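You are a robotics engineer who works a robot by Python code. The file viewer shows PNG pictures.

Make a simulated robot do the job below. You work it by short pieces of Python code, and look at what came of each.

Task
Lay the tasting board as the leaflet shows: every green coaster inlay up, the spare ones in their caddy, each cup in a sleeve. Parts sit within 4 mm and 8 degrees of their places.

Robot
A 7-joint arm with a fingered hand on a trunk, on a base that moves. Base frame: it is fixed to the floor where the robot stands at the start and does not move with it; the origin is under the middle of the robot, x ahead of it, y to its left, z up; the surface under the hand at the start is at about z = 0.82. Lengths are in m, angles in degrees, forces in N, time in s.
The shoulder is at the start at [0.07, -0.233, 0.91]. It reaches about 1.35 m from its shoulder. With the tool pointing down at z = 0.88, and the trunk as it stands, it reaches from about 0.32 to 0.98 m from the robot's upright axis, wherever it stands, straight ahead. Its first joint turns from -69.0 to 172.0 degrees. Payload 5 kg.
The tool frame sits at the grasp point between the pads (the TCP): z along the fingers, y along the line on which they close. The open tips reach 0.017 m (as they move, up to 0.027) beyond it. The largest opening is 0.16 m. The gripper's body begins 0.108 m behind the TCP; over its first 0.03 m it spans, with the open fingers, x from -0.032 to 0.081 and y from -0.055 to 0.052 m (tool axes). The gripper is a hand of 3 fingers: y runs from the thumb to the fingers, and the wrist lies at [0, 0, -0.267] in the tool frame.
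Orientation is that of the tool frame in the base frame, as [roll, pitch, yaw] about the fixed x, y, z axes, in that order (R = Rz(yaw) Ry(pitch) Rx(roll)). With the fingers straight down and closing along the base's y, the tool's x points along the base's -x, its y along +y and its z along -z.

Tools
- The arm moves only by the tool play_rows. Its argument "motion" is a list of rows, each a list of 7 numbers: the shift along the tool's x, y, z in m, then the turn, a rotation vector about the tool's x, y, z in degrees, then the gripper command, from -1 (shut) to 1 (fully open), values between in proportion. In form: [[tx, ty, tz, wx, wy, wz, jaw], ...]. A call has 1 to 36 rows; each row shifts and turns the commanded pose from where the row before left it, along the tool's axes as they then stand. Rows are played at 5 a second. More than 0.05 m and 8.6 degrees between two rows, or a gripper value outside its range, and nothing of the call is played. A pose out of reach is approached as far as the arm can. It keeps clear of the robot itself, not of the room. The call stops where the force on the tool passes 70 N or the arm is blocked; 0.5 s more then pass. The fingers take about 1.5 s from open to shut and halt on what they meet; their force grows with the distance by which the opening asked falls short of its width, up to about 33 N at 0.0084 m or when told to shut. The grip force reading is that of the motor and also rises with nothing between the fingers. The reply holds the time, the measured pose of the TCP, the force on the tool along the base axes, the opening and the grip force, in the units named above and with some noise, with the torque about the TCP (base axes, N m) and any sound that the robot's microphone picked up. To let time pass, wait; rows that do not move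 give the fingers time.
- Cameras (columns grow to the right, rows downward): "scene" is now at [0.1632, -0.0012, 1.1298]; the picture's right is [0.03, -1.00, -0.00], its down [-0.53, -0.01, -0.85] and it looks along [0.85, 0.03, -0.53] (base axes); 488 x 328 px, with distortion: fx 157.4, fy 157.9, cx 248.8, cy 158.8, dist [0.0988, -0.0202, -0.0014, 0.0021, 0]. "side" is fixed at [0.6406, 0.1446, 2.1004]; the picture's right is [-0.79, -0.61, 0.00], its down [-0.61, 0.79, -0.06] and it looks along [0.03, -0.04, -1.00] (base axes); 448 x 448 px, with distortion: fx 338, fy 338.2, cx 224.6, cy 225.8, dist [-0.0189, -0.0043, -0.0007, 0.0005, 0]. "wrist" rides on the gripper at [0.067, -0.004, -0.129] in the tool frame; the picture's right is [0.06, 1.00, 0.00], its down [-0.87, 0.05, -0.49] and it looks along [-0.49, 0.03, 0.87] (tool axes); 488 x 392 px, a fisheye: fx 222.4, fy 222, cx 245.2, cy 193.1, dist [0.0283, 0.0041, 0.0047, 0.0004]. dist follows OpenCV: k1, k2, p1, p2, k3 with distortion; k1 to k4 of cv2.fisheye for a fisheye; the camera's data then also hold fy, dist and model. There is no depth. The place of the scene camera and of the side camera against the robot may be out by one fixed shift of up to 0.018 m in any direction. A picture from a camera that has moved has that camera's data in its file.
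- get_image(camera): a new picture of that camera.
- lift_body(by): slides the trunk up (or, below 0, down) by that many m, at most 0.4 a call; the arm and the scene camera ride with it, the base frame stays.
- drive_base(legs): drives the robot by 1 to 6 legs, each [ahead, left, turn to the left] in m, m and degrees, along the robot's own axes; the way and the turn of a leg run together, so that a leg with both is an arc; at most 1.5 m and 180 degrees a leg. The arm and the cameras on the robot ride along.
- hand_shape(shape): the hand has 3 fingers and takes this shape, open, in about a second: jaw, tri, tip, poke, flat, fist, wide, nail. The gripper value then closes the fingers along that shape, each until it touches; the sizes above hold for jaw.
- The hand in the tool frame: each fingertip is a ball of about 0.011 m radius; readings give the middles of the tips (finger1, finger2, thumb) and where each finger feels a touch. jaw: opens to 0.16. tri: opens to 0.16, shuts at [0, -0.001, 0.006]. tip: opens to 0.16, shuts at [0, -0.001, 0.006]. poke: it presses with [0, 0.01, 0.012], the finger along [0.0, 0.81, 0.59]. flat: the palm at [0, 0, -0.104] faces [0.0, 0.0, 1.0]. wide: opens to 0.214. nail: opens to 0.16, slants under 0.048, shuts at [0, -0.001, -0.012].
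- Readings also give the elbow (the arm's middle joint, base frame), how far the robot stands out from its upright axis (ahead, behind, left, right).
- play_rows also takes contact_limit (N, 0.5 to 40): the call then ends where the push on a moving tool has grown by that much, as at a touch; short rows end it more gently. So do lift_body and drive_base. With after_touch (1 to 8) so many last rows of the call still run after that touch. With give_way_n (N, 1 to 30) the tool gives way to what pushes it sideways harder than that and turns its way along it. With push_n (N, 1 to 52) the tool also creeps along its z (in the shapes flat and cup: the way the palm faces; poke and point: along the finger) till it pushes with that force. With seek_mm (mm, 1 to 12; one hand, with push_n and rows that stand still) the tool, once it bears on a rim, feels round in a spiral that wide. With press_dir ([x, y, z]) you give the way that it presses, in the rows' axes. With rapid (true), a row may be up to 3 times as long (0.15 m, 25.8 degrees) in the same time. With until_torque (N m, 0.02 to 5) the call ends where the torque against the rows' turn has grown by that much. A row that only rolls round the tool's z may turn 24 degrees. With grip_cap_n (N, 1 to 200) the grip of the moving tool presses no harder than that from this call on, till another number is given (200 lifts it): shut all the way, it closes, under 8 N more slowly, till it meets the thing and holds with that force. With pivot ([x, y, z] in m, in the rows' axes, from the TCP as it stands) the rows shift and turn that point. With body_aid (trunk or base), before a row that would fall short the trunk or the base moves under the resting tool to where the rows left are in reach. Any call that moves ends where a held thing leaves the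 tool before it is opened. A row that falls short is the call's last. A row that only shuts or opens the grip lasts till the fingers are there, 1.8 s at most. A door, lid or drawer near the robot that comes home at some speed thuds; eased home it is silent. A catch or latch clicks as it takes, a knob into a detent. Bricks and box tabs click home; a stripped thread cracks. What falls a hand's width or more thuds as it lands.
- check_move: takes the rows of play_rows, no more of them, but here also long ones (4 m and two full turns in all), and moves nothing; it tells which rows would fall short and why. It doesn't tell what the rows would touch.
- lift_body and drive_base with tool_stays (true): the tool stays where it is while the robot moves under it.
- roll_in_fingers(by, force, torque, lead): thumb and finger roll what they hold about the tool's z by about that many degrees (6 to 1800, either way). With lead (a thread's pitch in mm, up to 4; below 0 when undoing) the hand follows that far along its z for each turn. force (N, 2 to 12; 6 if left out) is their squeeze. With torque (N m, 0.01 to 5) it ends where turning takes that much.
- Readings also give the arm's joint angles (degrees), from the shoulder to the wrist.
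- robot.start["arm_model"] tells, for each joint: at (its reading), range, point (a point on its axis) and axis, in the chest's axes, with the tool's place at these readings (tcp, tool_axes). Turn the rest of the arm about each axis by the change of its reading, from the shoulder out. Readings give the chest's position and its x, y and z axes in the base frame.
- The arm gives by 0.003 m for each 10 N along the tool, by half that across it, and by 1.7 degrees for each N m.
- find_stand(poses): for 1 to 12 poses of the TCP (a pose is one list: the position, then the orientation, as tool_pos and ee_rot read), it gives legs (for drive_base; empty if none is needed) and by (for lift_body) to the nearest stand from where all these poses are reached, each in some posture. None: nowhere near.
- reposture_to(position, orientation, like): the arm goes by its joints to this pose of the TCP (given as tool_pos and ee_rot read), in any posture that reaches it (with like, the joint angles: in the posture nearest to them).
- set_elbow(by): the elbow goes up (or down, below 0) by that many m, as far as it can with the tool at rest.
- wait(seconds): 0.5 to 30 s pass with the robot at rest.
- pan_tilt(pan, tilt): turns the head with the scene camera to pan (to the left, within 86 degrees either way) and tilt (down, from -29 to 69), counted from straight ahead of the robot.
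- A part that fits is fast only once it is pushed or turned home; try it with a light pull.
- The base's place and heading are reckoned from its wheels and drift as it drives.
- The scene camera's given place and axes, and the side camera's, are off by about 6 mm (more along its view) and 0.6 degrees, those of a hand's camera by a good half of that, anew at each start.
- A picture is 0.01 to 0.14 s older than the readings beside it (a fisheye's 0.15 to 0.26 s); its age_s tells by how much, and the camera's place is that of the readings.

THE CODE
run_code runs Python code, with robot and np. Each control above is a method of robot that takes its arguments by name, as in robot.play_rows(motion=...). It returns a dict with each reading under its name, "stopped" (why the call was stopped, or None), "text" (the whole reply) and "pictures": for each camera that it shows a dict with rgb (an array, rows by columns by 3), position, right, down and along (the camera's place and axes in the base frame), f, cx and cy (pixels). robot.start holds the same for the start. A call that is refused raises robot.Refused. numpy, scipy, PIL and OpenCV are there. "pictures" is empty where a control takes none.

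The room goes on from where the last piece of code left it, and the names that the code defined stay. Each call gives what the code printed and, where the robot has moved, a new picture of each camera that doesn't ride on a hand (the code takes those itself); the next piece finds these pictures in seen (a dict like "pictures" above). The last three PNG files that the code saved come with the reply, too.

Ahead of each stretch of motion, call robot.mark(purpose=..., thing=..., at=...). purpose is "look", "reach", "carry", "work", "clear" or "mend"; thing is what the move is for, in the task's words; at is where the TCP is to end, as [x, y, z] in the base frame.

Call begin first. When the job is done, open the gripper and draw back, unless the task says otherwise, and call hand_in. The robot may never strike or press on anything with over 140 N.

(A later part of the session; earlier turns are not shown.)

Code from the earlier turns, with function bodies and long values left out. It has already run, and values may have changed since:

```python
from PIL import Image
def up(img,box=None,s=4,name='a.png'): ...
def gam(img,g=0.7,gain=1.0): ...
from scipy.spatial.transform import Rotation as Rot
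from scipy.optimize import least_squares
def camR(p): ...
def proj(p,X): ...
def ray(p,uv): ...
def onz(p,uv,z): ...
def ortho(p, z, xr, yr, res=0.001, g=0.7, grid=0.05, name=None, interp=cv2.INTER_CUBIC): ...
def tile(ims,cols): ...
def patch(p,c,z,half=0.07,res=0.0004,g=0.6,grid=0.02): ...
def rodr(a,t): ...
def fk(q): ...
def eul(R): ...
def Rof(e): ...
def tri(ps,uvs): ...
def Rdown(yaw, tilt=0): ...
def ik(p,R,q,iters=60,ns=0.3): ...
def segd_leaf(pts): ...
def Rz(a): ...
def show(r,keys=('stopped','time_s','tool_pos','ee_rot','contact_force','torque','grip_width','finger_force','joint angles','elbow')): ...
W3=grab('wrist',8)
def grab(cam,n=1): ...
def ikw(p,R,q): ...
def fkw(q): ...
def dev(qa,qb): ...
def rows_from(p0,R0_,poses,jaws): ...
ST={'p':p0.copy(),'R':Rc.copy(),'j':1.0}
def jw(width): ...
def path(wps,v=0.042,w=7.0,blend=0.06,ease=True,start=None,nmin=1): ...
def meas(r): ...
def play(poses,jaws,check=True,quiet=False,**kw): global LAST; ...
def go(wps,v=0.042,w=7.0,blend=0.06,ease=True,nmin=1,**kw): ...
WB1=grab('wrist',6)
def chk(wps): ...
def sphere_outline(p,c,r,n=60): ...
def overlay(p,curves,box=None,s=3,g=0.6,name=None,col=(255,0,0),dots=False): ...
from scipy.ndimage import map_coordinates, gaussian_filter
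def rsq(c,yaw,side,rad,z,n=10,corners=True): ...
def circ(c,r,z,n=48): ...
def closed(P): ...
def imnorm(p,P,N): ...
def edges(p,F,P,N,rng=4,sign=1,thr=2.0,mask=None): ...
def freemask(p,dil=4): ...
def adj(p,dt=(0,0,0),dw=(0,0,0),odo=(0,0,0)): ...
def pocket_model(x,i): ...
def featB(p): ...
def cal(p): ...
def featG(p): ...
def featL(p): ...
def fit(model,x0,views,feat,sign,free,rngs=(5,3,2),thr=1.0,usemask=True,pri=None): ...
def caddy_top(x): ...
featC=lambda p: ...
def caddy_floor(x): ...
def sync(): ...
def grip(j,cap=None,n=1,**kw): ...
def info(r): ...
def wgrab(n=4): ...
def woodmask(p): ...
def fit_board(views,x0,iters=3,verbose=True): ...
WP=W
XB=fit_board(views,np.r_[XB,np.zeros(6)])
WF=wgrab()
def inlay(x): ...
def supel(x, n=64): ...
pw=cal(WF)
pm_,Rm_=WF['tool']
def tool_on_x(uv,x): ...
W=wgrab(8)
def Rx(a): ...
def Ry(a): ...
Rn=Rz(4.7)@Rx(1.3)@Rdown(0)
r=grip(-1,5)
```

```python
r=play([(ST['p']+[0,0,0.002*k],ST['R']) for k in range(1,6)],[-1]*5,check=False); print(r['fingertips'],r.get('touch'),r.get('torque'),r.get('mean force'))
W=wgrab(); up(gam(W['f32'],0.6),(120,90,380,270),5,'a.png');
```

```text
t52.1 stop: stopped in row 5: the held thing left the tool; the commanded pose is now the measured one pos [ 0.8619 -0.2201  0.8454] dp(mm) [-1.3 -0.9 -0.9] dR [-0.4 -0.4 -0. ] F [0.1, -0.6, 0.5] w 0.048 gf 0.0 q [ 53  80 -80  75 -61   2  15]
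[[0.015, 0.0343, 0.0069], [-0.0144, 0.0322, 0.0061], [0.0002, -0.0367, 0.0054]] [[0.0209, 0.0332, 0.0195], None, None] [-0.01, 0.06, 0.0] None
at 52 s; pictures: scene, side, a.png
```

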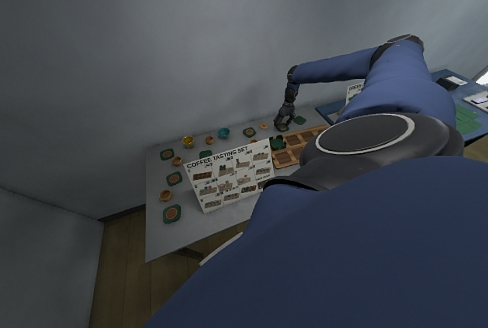

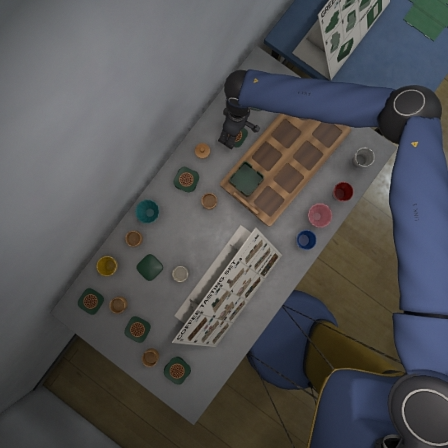

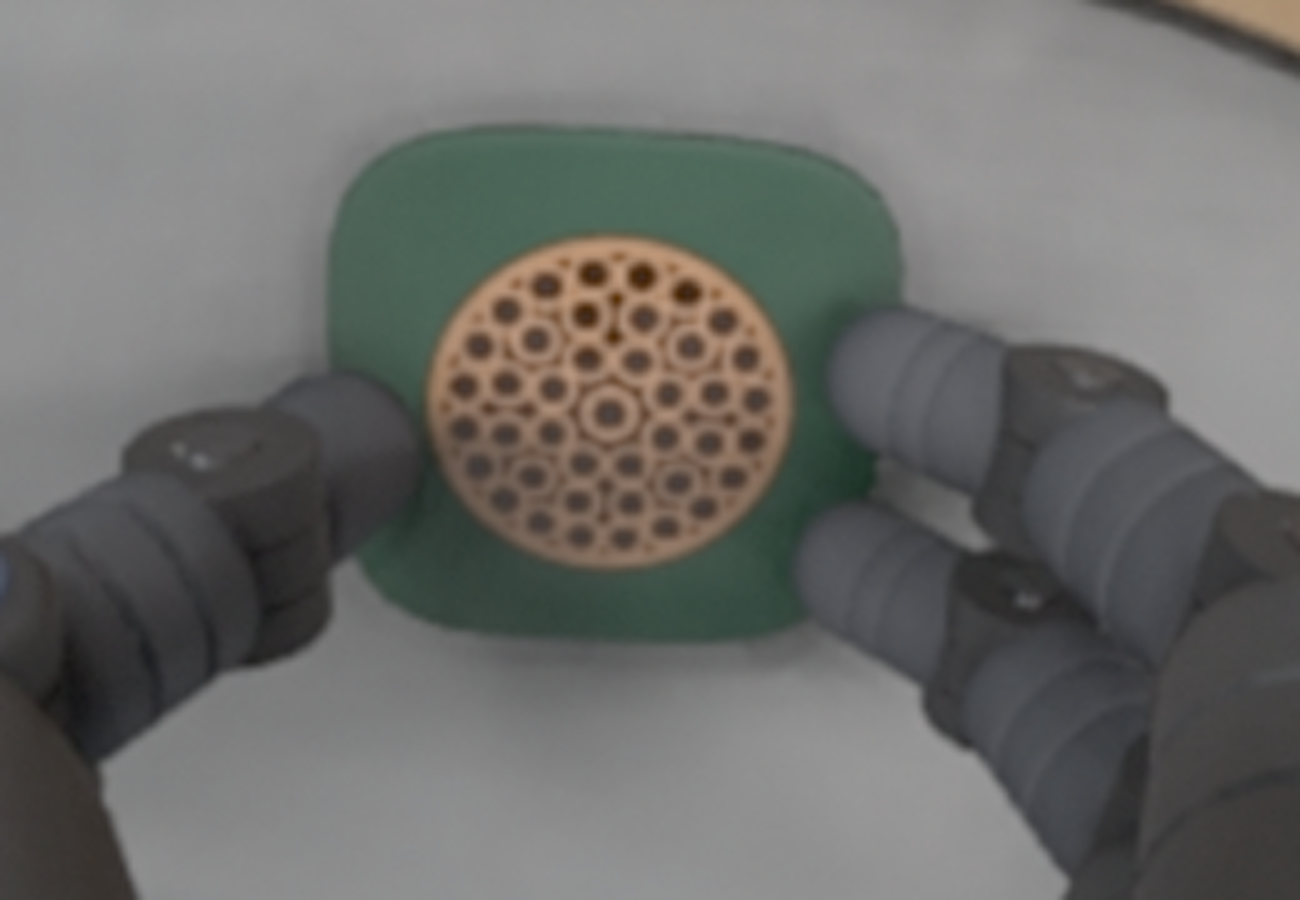

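```python
sync()
r=go([([0.8622,-0.2205,0.853],Rdown(4.7),jw(0.06))],nmin=2,ease=False,grip_cap_n=8)
r=robot.hand_shape(shape='nail'); LAST=r; ST['j']=1.0; print(r['fingertips'])
r=grip(jw(0.092)); print(r['fingertips'])
WN=wgrab(6); up(gam(WN['f32'],0.5),(50,100,450,300),3.6,'a.png');
```

```text
t53.2 stop: None pos [ 0.8624 -0.2184  0.8517] dp(mm) [ 0.2  2.1 -1.3] dR [ 0.3  0.1 -0. ] F [0.0, -0.8, 0.1] w 0.0599 gf 0.0 q [ 53  80 -80  75 -63   1  15]
[[0.0152, 0.0891, 0.0067], [-0.0151, 0.0892, 0.0072], [0.0004, -0.0898, 0.0063]]
t56.0 stop: None pos [ 0.8626 -0.2183  0.8517] dp(mm) [ 0.4  2.2 -1.3] dR [ 0.3  0.1 -0. ] F [-0.1, 0.6, 0.0] w 0.0926 gf 0.1 q [ 53  80 -80  75 -63   1  15]
[[0.0155, 0.0564, 0.0055], [-0.0146, 0.0559, 0.0062], [-0.0008, -0.0589, 0.0047]]
at 56 s; pictures: scene, side, a.png
```

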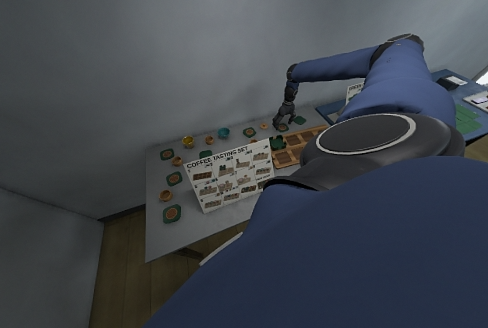

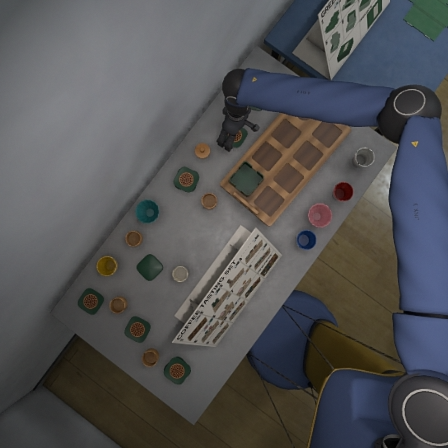

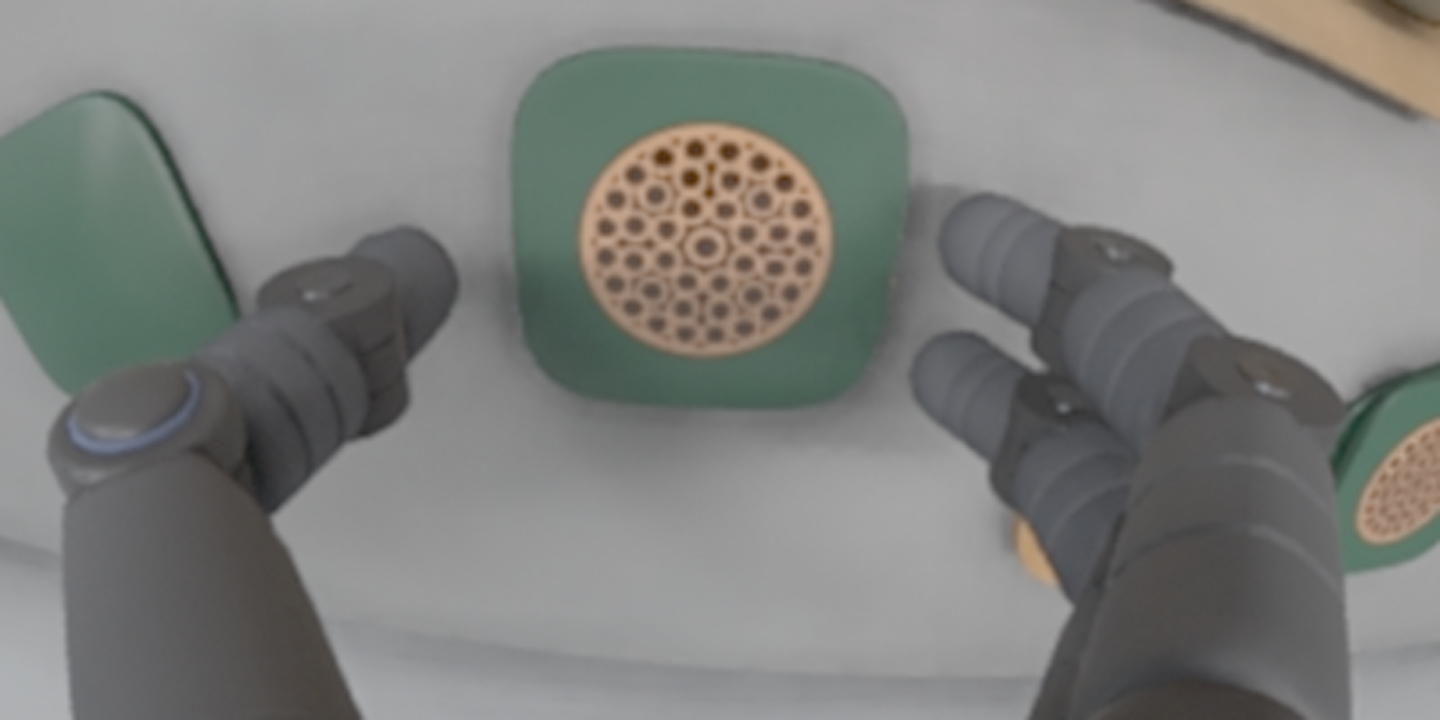

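```python
def fit_coaster(ps,c,z,yaw=None,up_=True,rng=(6,3,2),ret=False,freez=False):
    vs=[cal(p) for p in ps]
    c=np.array(c,float)
    if up_:
        xi,q=fit(inlay,[c[0],c[1],0.0278,z],vs,featG,1,[0,1,2]+([3] if freez else []),rngs=rng,usemask=True); print(' inlay',xi,q); c=xi[:2]; z=xi[3]
    best=None
    for y0 in ([yaw] if yaw is not None else range(-40,50,10)):
        xs,q=fit(supel,[c[0],c[1],y0,0.0414,4.2,z],vs,featC,1,[2] if up_ else [0,1,2],rngs=(5,3,2))
        sc=q[0]/q[1]
        if best is None or sc<best[0]: best=(sc,xs,q)
    print(' outline',best[1],best[2]); return best[1]
xe=fit_coaster([WB1,WP],(0.905,0.03),0.832,yaw=15)
Image.fromarray(tile([patch(cal(p),xe[:2],0.832,0.07,0.0003) for p in(WB1,WP,W3)],3)).save('a.png')
```

```text
inlay [0.9017 0.0289 0.0291 0.832 ] (0.19, 70)
 outline [0.9017 0.0289 7.1103 0.0414 4.2    0.832 ] (0.6, 70)
at 56 s; pictures: a.png
```

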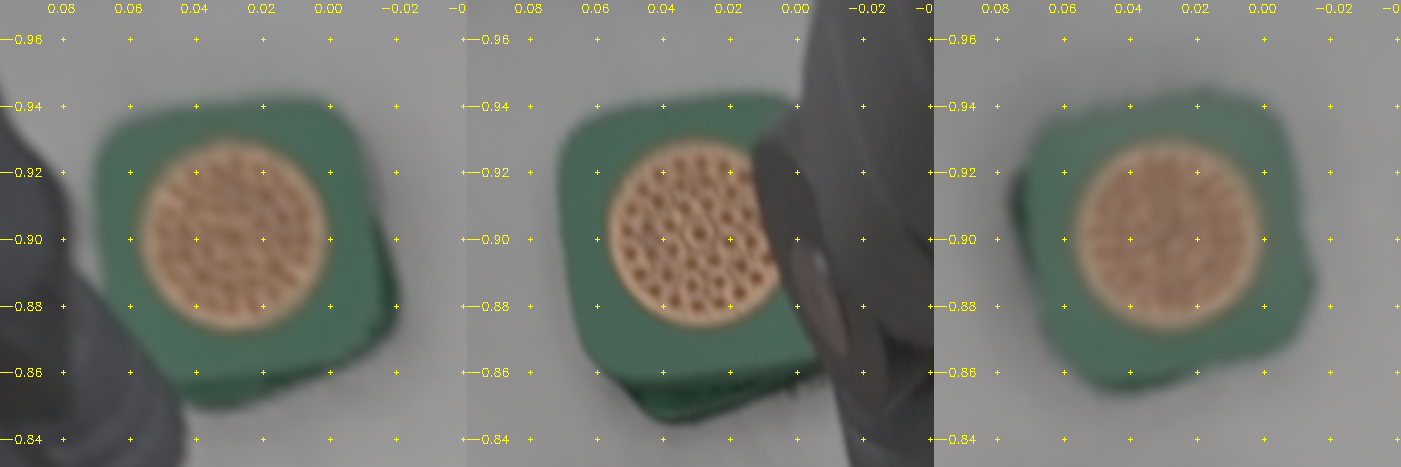

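```python
robot.mark(purpose='reach',thing='spare coaster',at=[0.902,0.029,0.84])
sync()
r=go([([0.865,-0.21,0.90],None,jw(0.1)),([0.9,0.02,0.90],Rdown(6.5)),([0.9017,0.029,0.866],)],blend=0.04)
W=wgrab(); xe=fit_coaster([W],xe[:2],0.832,yaw=6.5)
overlay(cal(W),[supel(xe)[0]],(130,90,370,260),5,name='a.png',dots=True);
```

```text
t58.4 stop: None pos [0.9022 0.0283 0.867 ] dp(mm) [ 0.5 -0.7  1. ] dR [-0.2 -0.  -0.2] F [-0.2, 0.3, -0.7] w 0.0987 gf 0.1 q [ 60  66 -78  82 -73 -10  31]
 inlay [0.9016 0.0309 0.0276 0.832 ] (0.05, 40)
 outline [0.9016 0.0309 8.1951 0.0414 4.2    0.832 ] (0.77, 27)
at 58 s; pictures: scene, side, a.png
```

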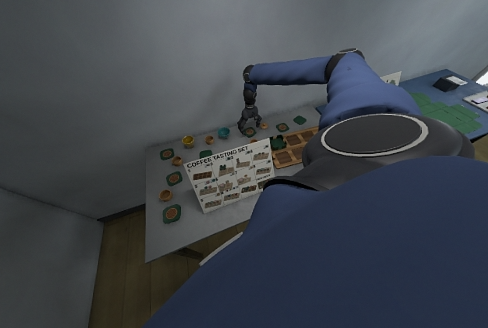

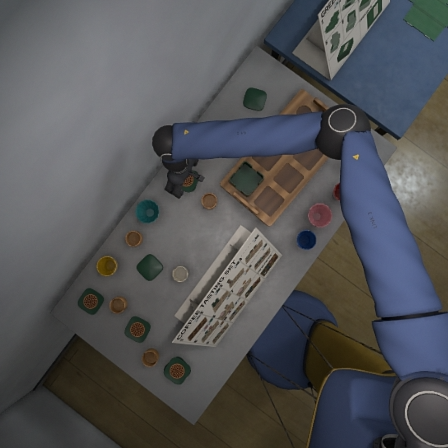

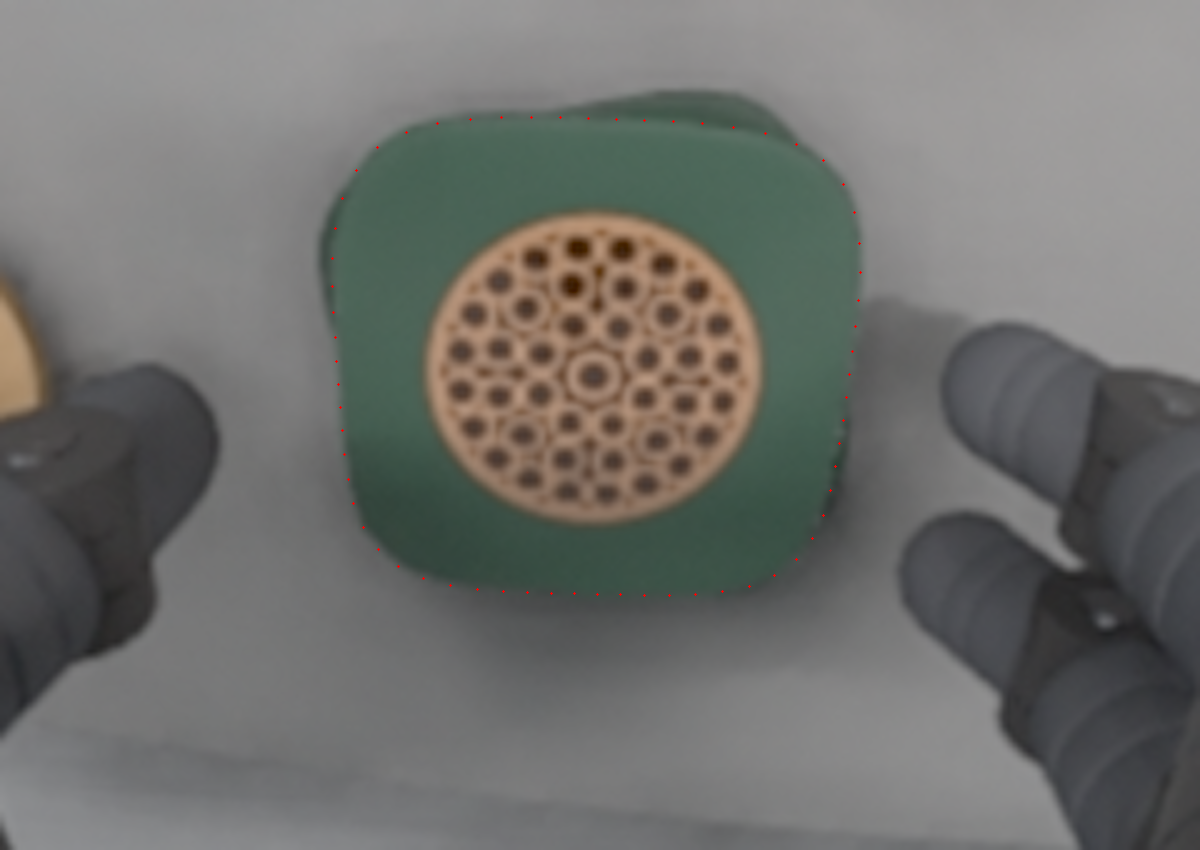

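```python
sync()
r=go([([0.9016,0.0312,0.85],Rdown(8.0)),([0.9016,0.0312,0.8395],)],v=0.008,blend=0.004)
r=grip(-1,8); print(r['fingertips'],r.get('touch'),r.get('mean force'))
robot.mark(purpose='carry',thing='spare coaster',at=[0.72,-0.104,0.875])
r=go([(ST['p']+[0,0,0.03],)],v=0.01); print(r['fingertips'],r.get('touch'))
W=wgrab(); up(gam(W['f32'],0.6),(120,90,380,270),5,'a.png');
```

```text
t59.9 stop: None pos [0.9015 0.0317 0.8393] dp(mm) [-0.1  0.5 -0.2] dR [-0.4 -0.3 -0. ] F [-0.6, 0.7, 0.0] w 0.0987 gf 0.0 q [ 58  65 -78  80 -70 -10  29]
t61.6 stop: None pos [0.9015 0.0318 0.8394] dp(mm) [-0.1  0.6 -0.1] dR [-0.3 -0.3 -0. ] F [-0.1, 0.4, 1.3] w 0.0787 gf 7.6 q [ 58  65 -78  80 -70 -10  29]
[[0.0155, 0.0495, 0.0048], [-0.0146, 0.0491, 0.0055], [-0.0006, -0.0522, 0.005]] [[0.016, 0.0416, 0.009], [-0.0145, 0.0413, 0.0074], [-0.0003, -0.043, 0.0068]] [-0.04, 0.24, 0.39]
t63.1 stop: None pos [0.9015 0.0311 0.8695] dp(mm) [-0.1 -0.1  0. ] dR [-0.   0.1 -0. ] F [0.0, -0.2, 0.2] w 0.0787 gf 7.9 q [ 60  66 -77  82 -73 -10  30]
[[0.0155, 0.0495, 0.0048], [-0.0146, 0.0491, 0.0055], [-0.0006, -0.0522, 0.005]] [[0.0146, 0.0406, 0.0062], [-0.0145, 0.0403, 0.0068], [-0.0006, -0.042, 0.0065]]
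at 63 s; pictures: scene, side, a.png
```

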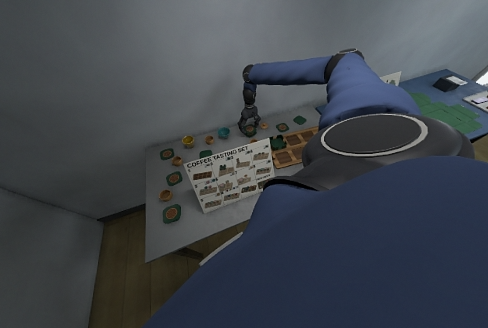

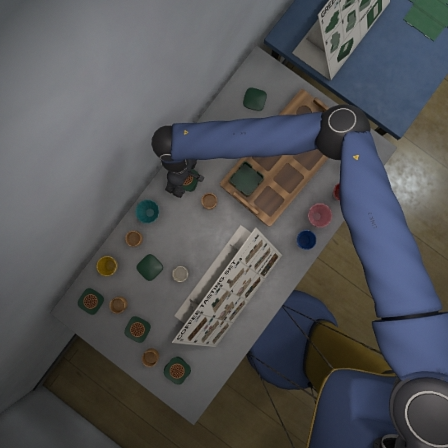

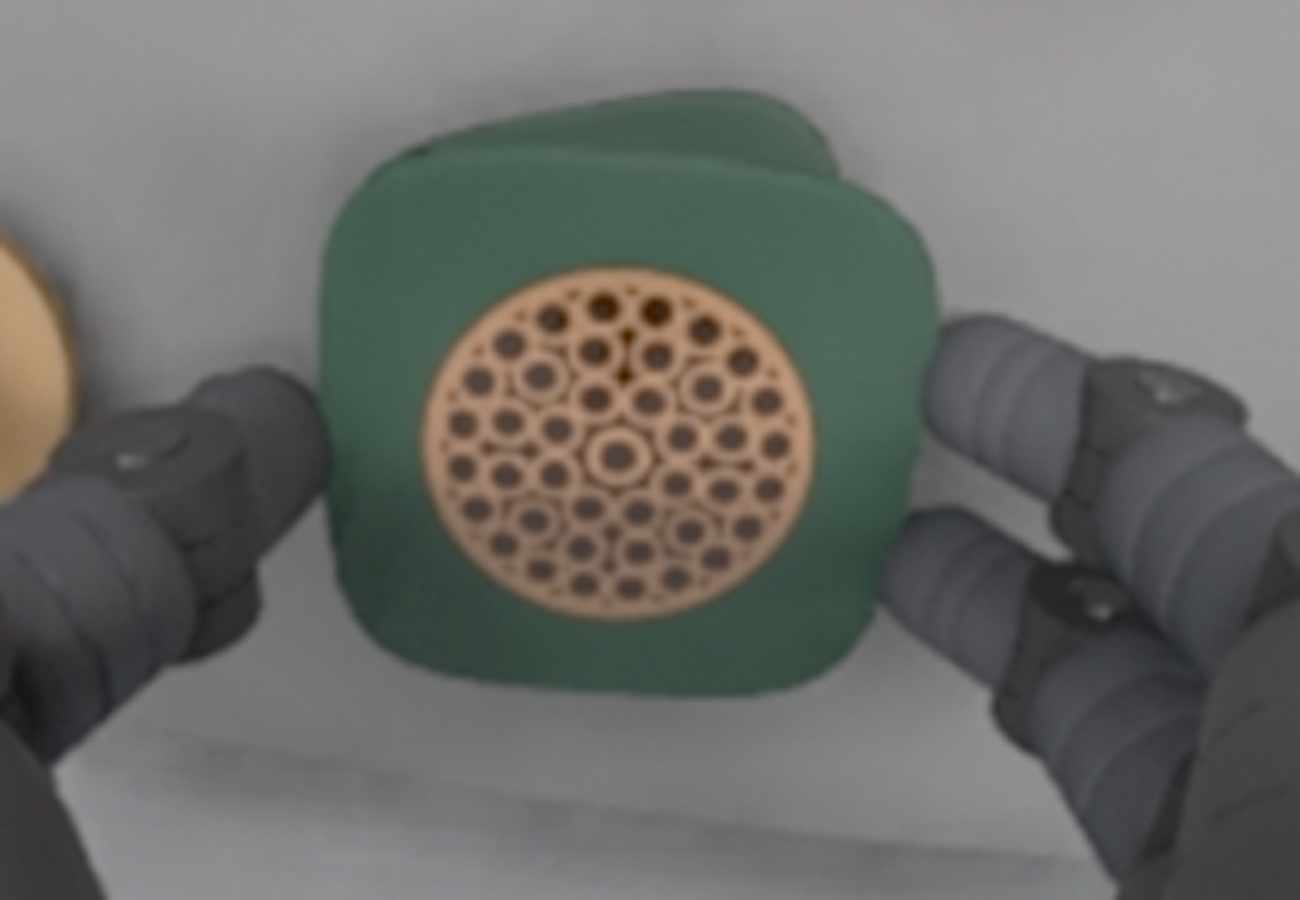

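```python
def inhand(W,ztool=0.0072,yaw=None):
    pm,Rm=W['tool']; c=pm+Rm@[0,0,ztool]; y0=np.degrees(np.arctan2(-Rm[1,0],-Rm[0,0])) if yaw is None else yaw
    x=fit_coaster([W],c[:2],c[2],yaw=y0)
    ct=Rm.T@(np.array([x[0],x[1],x[5]])-pm); Rt=Rm.T@Rz(x[2]); print(' in tool: top centre',ct,'yaw diff',round(x[2]-y0,1)); return ct,Rt
ct,Rt=inhand(W)
CAD=np.array([0.7203,-0.1041]); BY=-3.2
def caddy_pose(ct,Rt,alpha,zlow,lat=-0.040):
    Ro=Rz(BY)@Rx(alpha)                       # coaster frame in world
    low=np.r_[CAD,0]+Rz(BY)@[0,lat,0]+[0,0,zlow]   # middle of its low bottom edge
    top=low+Ro@[0,0.0413,0.006]
    R=Ro@Rt.T; return top-R@ct,R
pc,Rc_=caddy_pose(ct,Rt,18,0.850); print(pc,eul(Rc_))
sync()
r=go([(ST['p']+[0,0,0.045],),(pc+[0,0,0.06],Rc_),(pc+[0,0,0.03],)],blend=0.04)
W=wgrab(); up(gam(W['f32'],0.6),None,3,'a.png');
```

```text
inlay [0.9007 0.0289 0.0274 0.8623] (0.03, 40)
 outline [0.9007 0.0289 3.5597 0.0414 4.2    0.8623] (0.84, 38)
 in tool: top centre [ 0.0011 -0.0021  0.0072] yaw diff -4.4
[ 0.7211 -0.1069  0.876 ] [ 162.0513    1.2758 -178.9454]
t66.0 stop: None pos [ 0.7221 -0.1059  0.903 ] dp(mm) [ 1.  1. -3.] dR [-0.  -0.   0.2] F [0.8, -0.3, 0.2] w 0.0787 gf 7.9 q [ 45  94 -80 102 -45  10  31]
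at 66 s; pictures: scene, side, a.png
```

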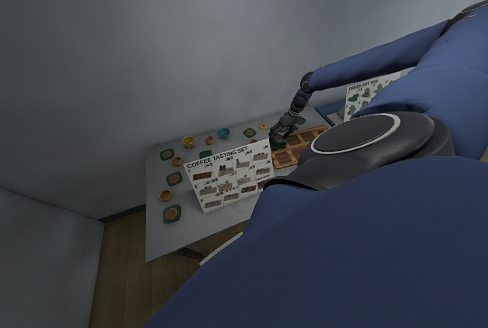

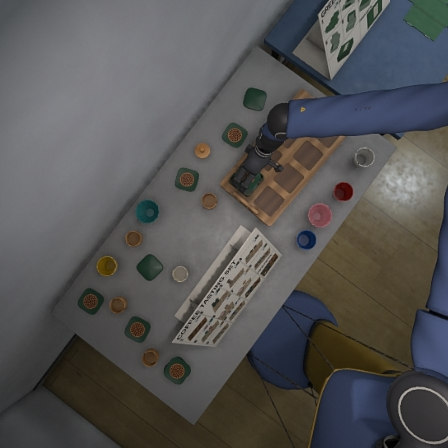

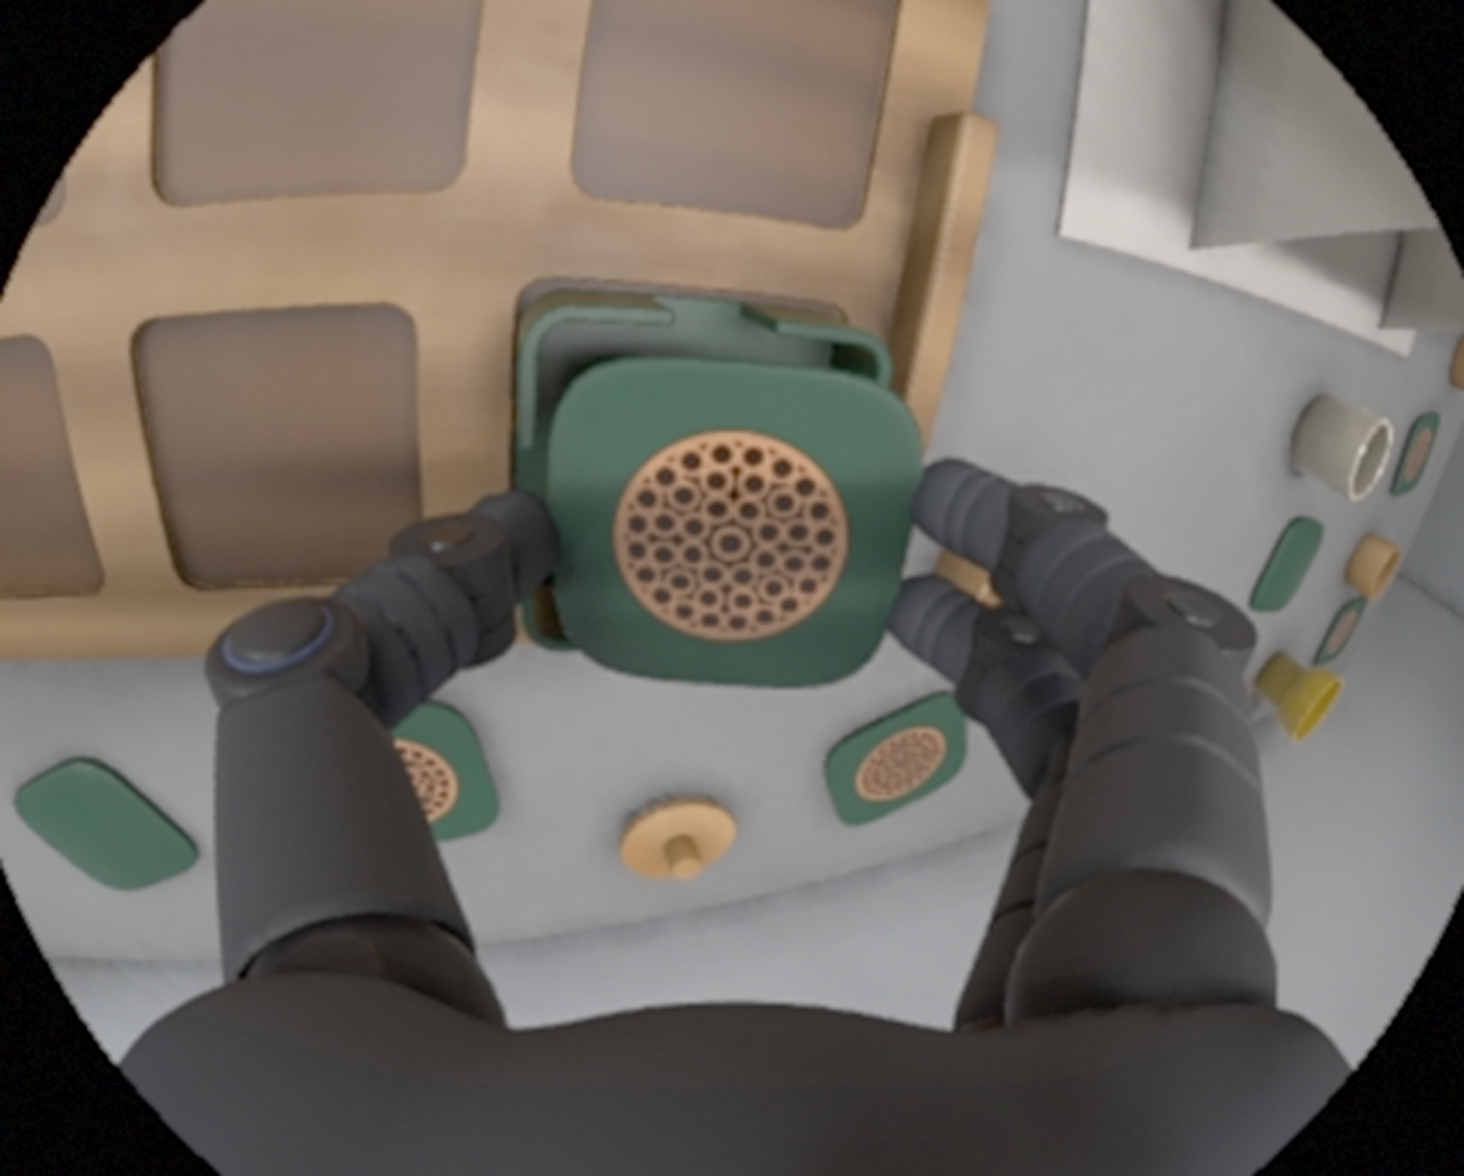

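```python
def cam_in(p,o,R):
    q=dict(p); q['position']=R.T@(p['position']-o); M=camR(p)@R; q['right'],q['down'],q['along']=M; return q
GX,GY=np.meshgrid(np.arange(-0.031,0.0311,0.0005),np.arange(-0.031,0.0311,0.0005),indexing='ij'); RM=np.hypot(GX,GY)
def samp(p,c,R,X=GX,Y=GY,F=None):
    P=c+X[...,None]*R[:,0]+Y[...,None]*R[:,1]; uv=proj(p,P)
    return map_coordinates(p['f32'][...,0] if F is None else F,[uv[...,1],uv[...,0]],order=1,mode='nearest')
# template from the close picture of the coaster on the table
pt=cal(WN); xt=fit_coaster([WN],(0.862,-0.2196),0.8258,yaw=4.7); ctp=np.array([xt[0],xt[1],0.8258])
def asym(y):
    A=samp(pt,ctp+[y[1],y[2],0],Rz(y[0])); m=RM<0.029
    return np.r_[(A-A[::-1])[m],(A-A[:,::-1])[m],(A-A.T)[m]]
s=least_squares(asym,[xt[2],0,0],x_scale=[1,0.0005,0.0005],diff_step=None); print('pattern yaw',s.x,'outline yaw',xt[2])
A=samp(pt,ctp+[s.x[1],s.x[2],0],Rz(s.x[0])); TPL=sum(np.rot90(B,k) for B in(A,A.T) for k in range(4))/8
def fit_pat(p,c,R,free='xyw',blur=0.0,scan=False,rmax=0.030):
    """photometric fit of the inlay. c,R: top centre and frame (z = inlay normal). free: x,y,z,w(yaw),t(tilts)"""
    F=p['f32'][...,0]; m=RM<rmax; Tp=gaussian_filter(TPL,blur) if blur else TPL; t=Tp[m]-Tp[m].mean(); t/=np.linalg.norm(t); X=GX[m]; Y=GY[m]
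    idx=[i for i,k in enumerate('xyzwtt') if k in free]
    def pose(v):
        u=np.zeros(6); u[idx]=v; return c+R@u[:3]*0.001,R@Rot.from_rotvec(np.radians([u[4],u[5],0])).as_matrix()@Rz(u[3])
    def res(v):
        a=samp(p,*pose(v),X,Y,F); a=a-a.mean(); return a/np.linalg.norm(a)-t
    v0=np.zeros(len(idx))
    if scan:
        k=idx.index(3); sc=[]
        for a in range(-45,45,2): v=v0.copy(); v[k]=a; sc.append((np.sum(res(v)**2),a))
        v0[k]=min(sc)[1]
    def jac(v): return np.array([(res(v+0.1*e)-res(v-0.1*e))/0.2 for e in np.eye(len(v))]).T
    s=least_squares(res,v0,jac=jac); cc,RR=pose(s.x); return cc,RR,round(1-s.cost,3)
def inhand(W,ztool=0.0072,free='xyzw'):
    pm,Rm=W['tool']; Fl=np.diag([-1.,1,-1]); p=cam_in(cal(W),pm,Rm@Fl)      # frame: tool turned z-up
    xi,q=fit(inlay,[0,0,0.0276,-ztool],[p],featG,1,[0,1,2],rngs=(7,3,2))
    c,R,sc=fit_pat(p,np.array([xi[0],xi[1],-ztool]),np.eye(3),'xyw',scan=True); c,R,sc=fit_pat(p,c,R,free)
    print(' in hand (z-up frame):',np.round(c*1e3,1),np.round(eul(R),1),sc); return Fl@c,Fl@R
ct,Rt=inhand(W); inhand(W,free='xyzwt')
def board_shift(W,sel):
    p=cal(W); F=featB(p); m=woodmask(p); d=np.zeros(2)
    for rg in(5,2.5):
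        M=[pocket_model(XB,i) for i in sel]; P=np.vstack([a for a,b in M]); N=np.vstack([b for a,b in M])
        e,n,ok=edges(p,F,P+[d[0],d[1],0],N,rg,1,1.5,m)
        s=least_squares(lambda v:((proj(p,P+[v[0]/1e3,v[1]/1e3,0])-e)*n).sum(1)[ok],d*1e3,loss='cauchy',f_scale=0.5); d=s.x/1e3
    print(' board shift mm',np.round(d*1e3,1),'med',np.round(np.median(np.abs(s.fun)),2),ok.sum()); return d
db=board_shift(W,[0,1,5,6])
def caddy_out(x):
    P,N=caddy_top(x); return P,N
pc_=cal(W); cc=CAD+db
overlay(pc_,[closed(rsq(cc,BY,0.0884,0.009,0.870)[0]),closed(rsq(cc,BY,0.0955,0.0125,0.870)[0]),closed(supel([0,0,0,0.0413,4.2,0])[0])@(W['tool'][1]@Rt).T+W['tool'][0]+W['tool'][1]@ct],(140,70,340,240),7,name='a.png');
```

```text
inlay [ 0.862  -0.2185  0.0274  0.8258] (0.06, 40)
 outline [ 0.862  -0.2185  4.3325  0.0414  4.2     0.8258] (0.3, 27)
pattern yaw [ 4.7807 -0.0002  0.    ] outline yaw 4.332544294719655
 in hand (z-up frame): [ 0.1 -1.5 -5.4] [ 0.   0.  -1.1] 0.867
 in hand (z-up frame): [-0.1 -1.5 -5.1] [ 0.2  0.6 -1. ] 0.868
 board shift mm [2.1 1.3] med 0.44 63
at 66 s; pictures: a.png
```

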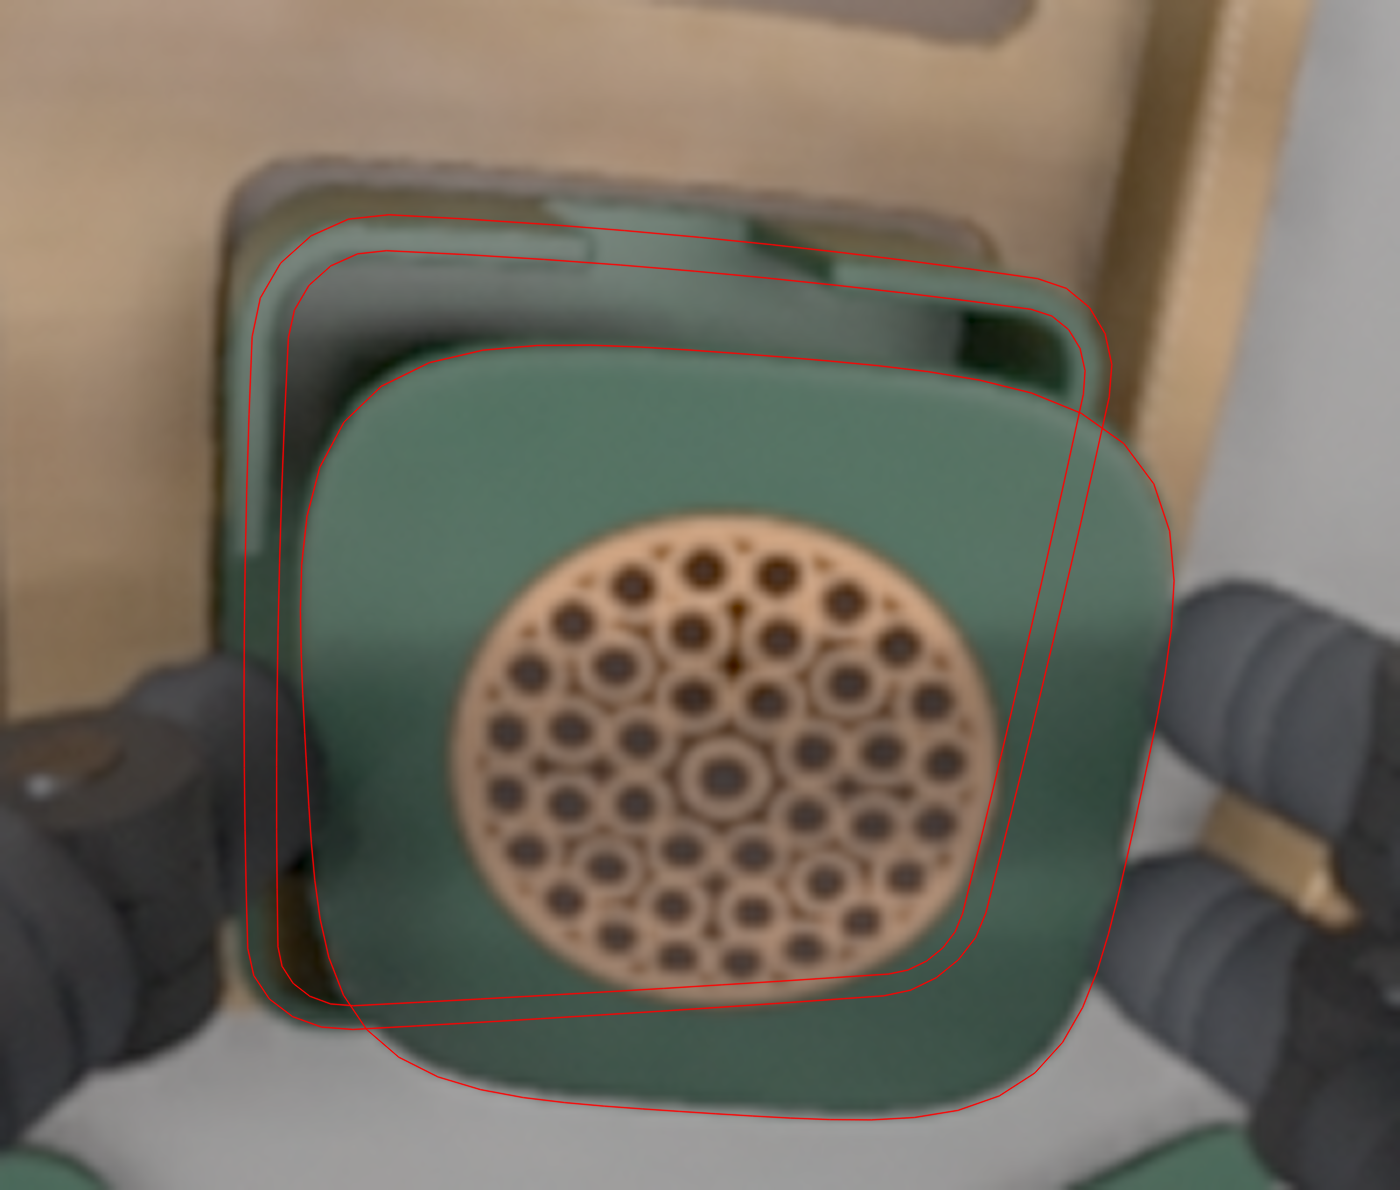

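```python
def board_shift(W,sel,z=True):
    p=cal(W); F=featB(p); m=woodmask(p); d=np.zeros(3); k=3 if z else 2
    for rg in(5,2.5):
        M=[pocket_model(XB,i) for i in sel]; P=np.vstack([a for a,b in M]); N=np.vstack([b for a,b in M])
        e,n,ok=edges(p,F,P+d,N,rg,1,1.5,m)
        s=least_squares(lambda v:((proj(p,P+np.r_[v,0][:3]/1e3)-e)*n).sum(1)[ok],d[:k]*1e3,loss='cauchy',f_scale=0.5); d[:k]=s.x/1e3
    print(' board shift mm',np.round(d*1e3,1),'med',np.round(np.median(np.abs(s.fun)),2),ok.sum()); return d
db=board_shift(W,[0,1,5,6])
pc_=cal(W)
for nm,uv in dict(front_in_R=(500,267),gapR_in=(592,265),gapR_out=(590,238),gapL_in=(835,285),gapL_out=(835,262),right_in=(268,420),right_out=(235,420),rgap_in=(262,552),rgap_out=(232,552),left_in=(1068,370),left_out=(1100,370)).items():
    P=onz(pc_,(np.array(uv)+0.5)/7-0.5+[140,70],0.870+db[2]); print(nm,np.round(((P[:2]-CAD)@Rz(BY)[:2,:2])*1e3,1))
```

```text
board shift mm [ 2.1  1.2 -0.9] med 0.31 63
front_in_R [-41.  -22.3]
gapR_in [-41.8 -13. ]
gapR_out [-44.6 -13.5]
gapL_in [-42.   13.4]
gapL_out [-44.5  12.9]
right_in [-24.6 -44.3]
right_out [-24.5 -47.6]
rgap_in [-10.6 -44.5]
rgap_out [-10.6 -47.6]
left_in [-35.6  43.5]
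left_out [-36.1  47.8]
at 66 s; pictures: none, as the robot has not moved
```

```python
CAD0=CAD.copy(); CAD=CAD0+Rz(BY)[:2,:2]@[0.0025,-0.0003]
pc,Rc_=caddy_pose(ct,Rt,18,0.8495); print(pc,eul(Rc_))
sync()
r=go([(pc+[0,0,0.022],Rc_),(pc,)],v=0.005,blend=0.002,ease=False,contact_limit=2); print(r.get('touch'))
W=wgrab(); up(gam(W['f32'],0.6),(130,80,370,260),5,'a.png');
```

```text
[ 0.7225 -0.1074  0.8736] [162.0028   0.3246 177.7991]
t68.2 stop: None pos [ 0.7221 -0.1095  0.8753] dp(mm) [-0.4 -2.1  1.7] dR [ 0.1 -0.4  0. ] F [-0.2, 0.1, 0.6] w 0.0787 gf 8.0 q [ 43  93 -81 100 -42  10  34]
[[0.0155, 0.0412, 0.0065], [-0.0151, 0.0401, 0.0067], [-0.0001, -0.0433, 0.0052]]
at 68 s; pictures: scene, side, a.png
```

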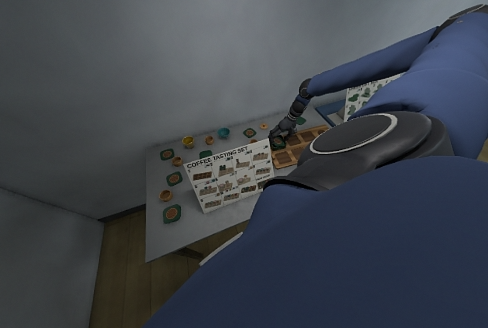

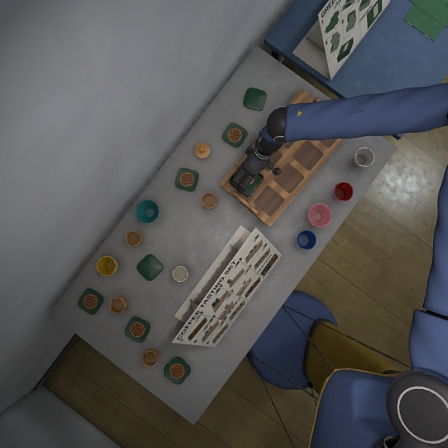

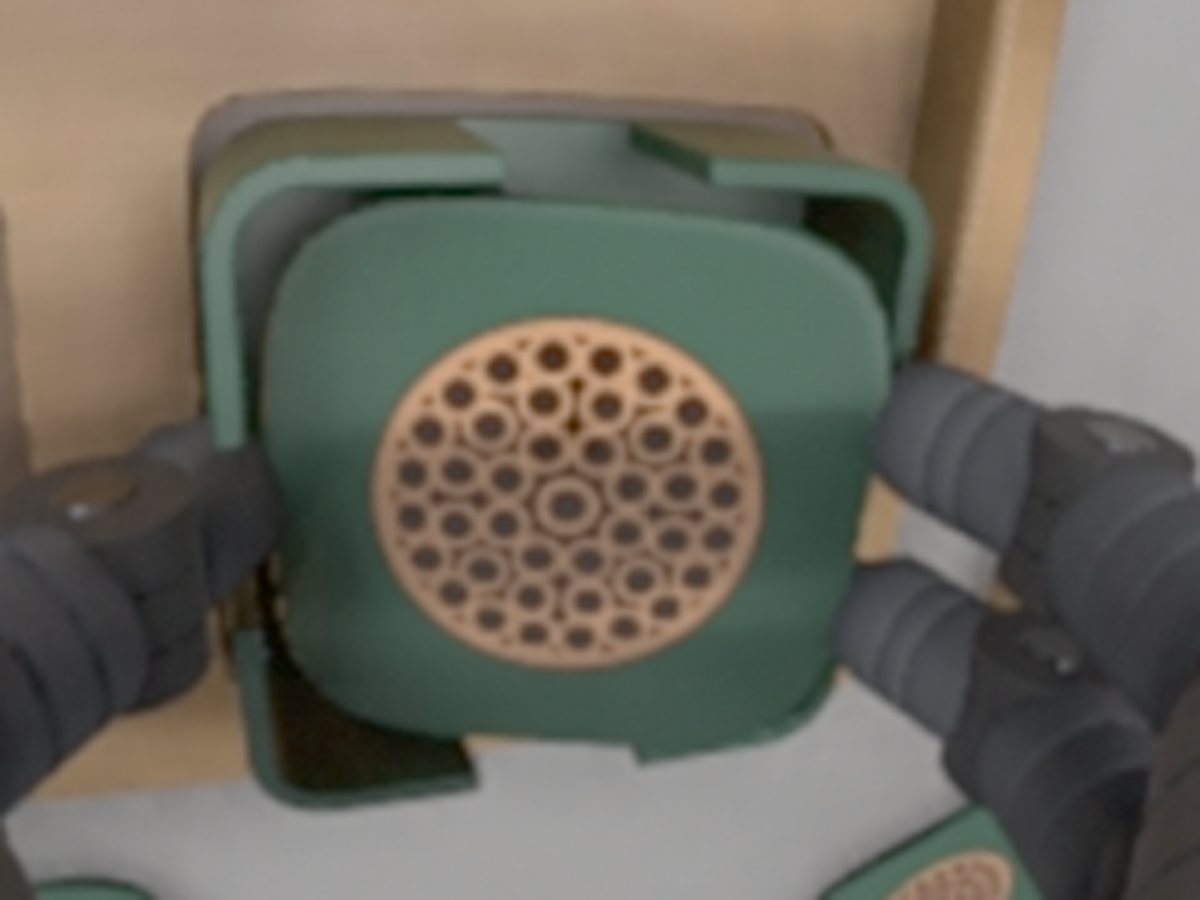

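```python
robot.mark(purpose='clear',thing='spare coaster',at=[0.722,-0.109,0.92])
sync()
r=grip(jw(0.091)); print(r['text'])
W=wgrab(); up(gam(W['f32'],0.6),(130,80,370,260),5,'a.png');
```

```text
t69.2 stop: None pos [ 0.722  -0.1095  0.8757] dp(mm) [-0.1  0.   0.4] dR [0. 0. 0.] F [0.0, 1.1, 0.6] w 0.0909 gf 0.0 q [ 43  93 -81 100 -42  10  34]
time_s: 69.2
tool_pos: [0.722, -0.1095, 0.8757]
ee_rot: [161.9, 0.7, 177.8]
contact_force: [0.0, 1.1, 0.6]
mean force: [0.21, 0.21, -0.06]
torque: [-0.01, 0.0, 0.0]
grip_width: 0.0909
finger_force: 0.0
shape: nail
fingertips: [[0.0148, 0.0564, 0.0072], [-0.015, 0.0548, 0.0073], [-0.0002, -0.0564, 0.0053]]
touch: [-, -, [0.0071, -0.0639, 0.0181]]
joint angles: [43.3, 92.7, -81.0, 100.4, -42.1, 10.1, 33.6]
elbow: [0.4022, -0.3589, 1.4872]
joints allow a turn about the tool's z of: [140.0, -200.0]
trunk travel left (down, up): [-0.88, 0.06]
robot x, y, heading: [-0.0033, 0.333, 24.4]
stands out: [0.533, 0.28, 0.28, 0.874]
chest position: [0.0045, 0.3224, 1.4902]
chest axes: [[0.9091, 0.4166, -0.0018], [-0.4166, 0.9091, 0.0067], [0.0044, -0.0053, 1.0]]
head pan, tilt: [-45.0, 55.0]
at 69 s; pictures: scene, side, a.png
```

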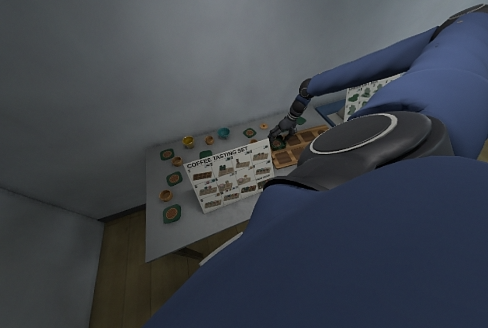

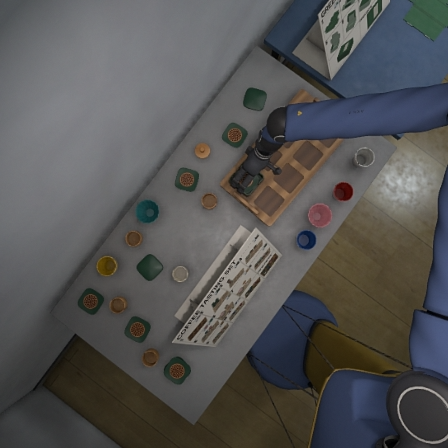

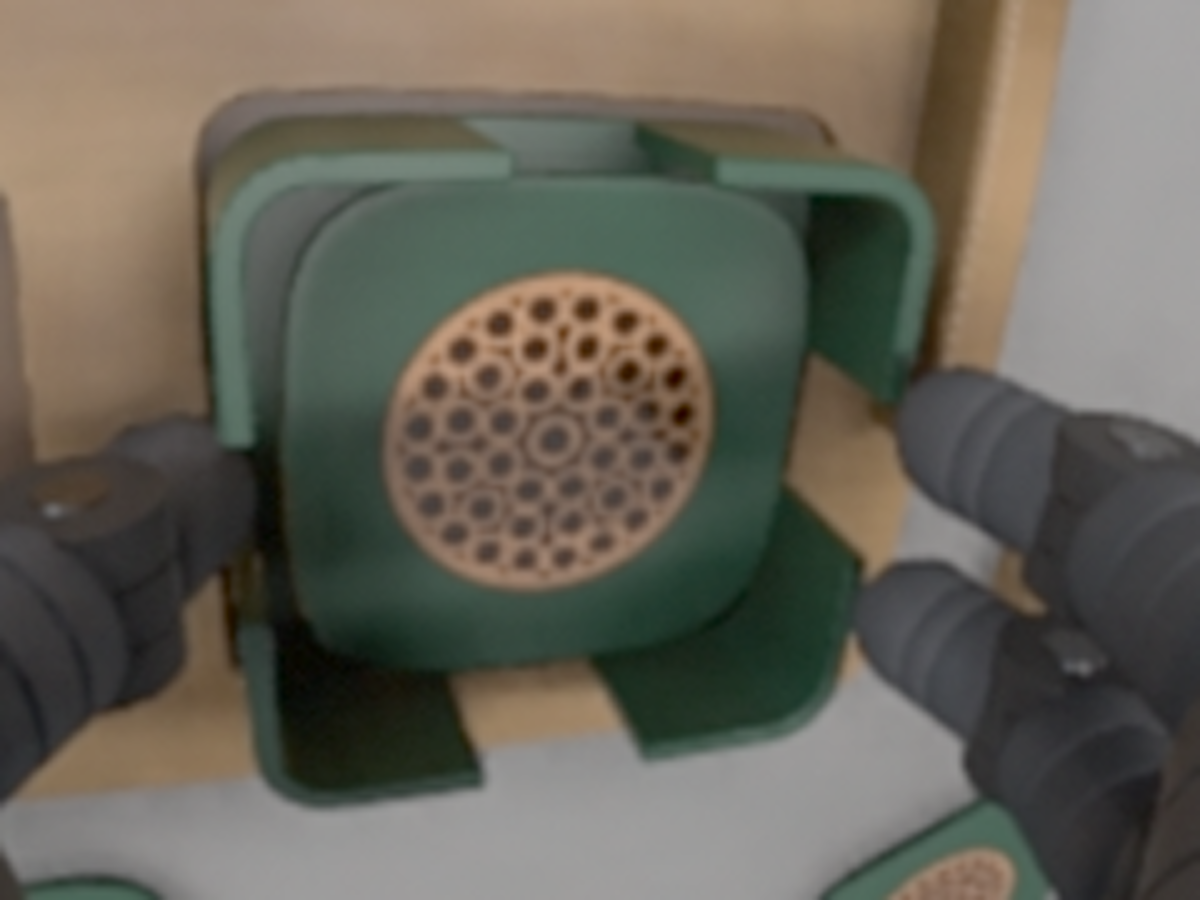

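```python
def locate(W,c,z,yaw=0,free='xyw',rng=(8,3,2)):
    p=cal(W); xi,q=fit(inlay,[c[0],c[1],0.0276,z],[p],featG,1,[0,1,2],rngs=rng)
    cc,R,sc=fit_pat(p,np.array([xi[0],xi[1],z]),Rz(yaw),'xyw',scan=True,blur=1.0)
    if free!='xyw': cc,R,sc=fit_pat(p,cc,R,free,blur=1.0)
    print(' coaster',cc,np.round(eul(R),1),'score',sc,'r',round(xi[2],4),q); return cc,eul(R)[2]
cc,_=locate(W,CAD,0.8445,BY,'xyzwt'); print((cc[:2]-CAD)*1e3)
robot.mark(purpose='reach',thing='spare coaster',at=[0.491,0.615,0.84])
sync(); p=ST['p'].copy()
r=go([(p+[0,-0.004,0.07],),([0.77,0.05,0.96],Rdown(0),jw(0.1)),([0.77,0.56,0.96],),([0.60,0.63,0.95],),([0.491,0.615,0.93],Rdown(3)),([0.491,0.615,0.885],)],blend=0.09,v=0.046)
WCc=wgrab(); up(gam(WCc['f32'],0.6),None,3,'a.png'); cc,yw=locate(WCc,(0.491,0.615),0.832)
```

```text
coaster [ 0.7222 -0.1027  0.8454] [-0.3  0.  -3.3] score 0.803 r 0.0275 (0.06, 40)
[-0.5364  1.7918]
t75.2 stop: None pos [0.4907 0.6157 0.8847] dp(mm) [-0.3  0.7 -0.3] dR [ 0.1 -0.1  0.2] F [-0.5, 0.1, 0.8] w 0.0996 gf 0.1 q [  82   14 -113  109  -69  -15  115]
 coaster [0.4941 0.6082 0.832 ] [0.  0.  3.8] score 0.822 r 0.0276 (0.07, 40)
at 75 s; pictures: scene, side, a.png
```

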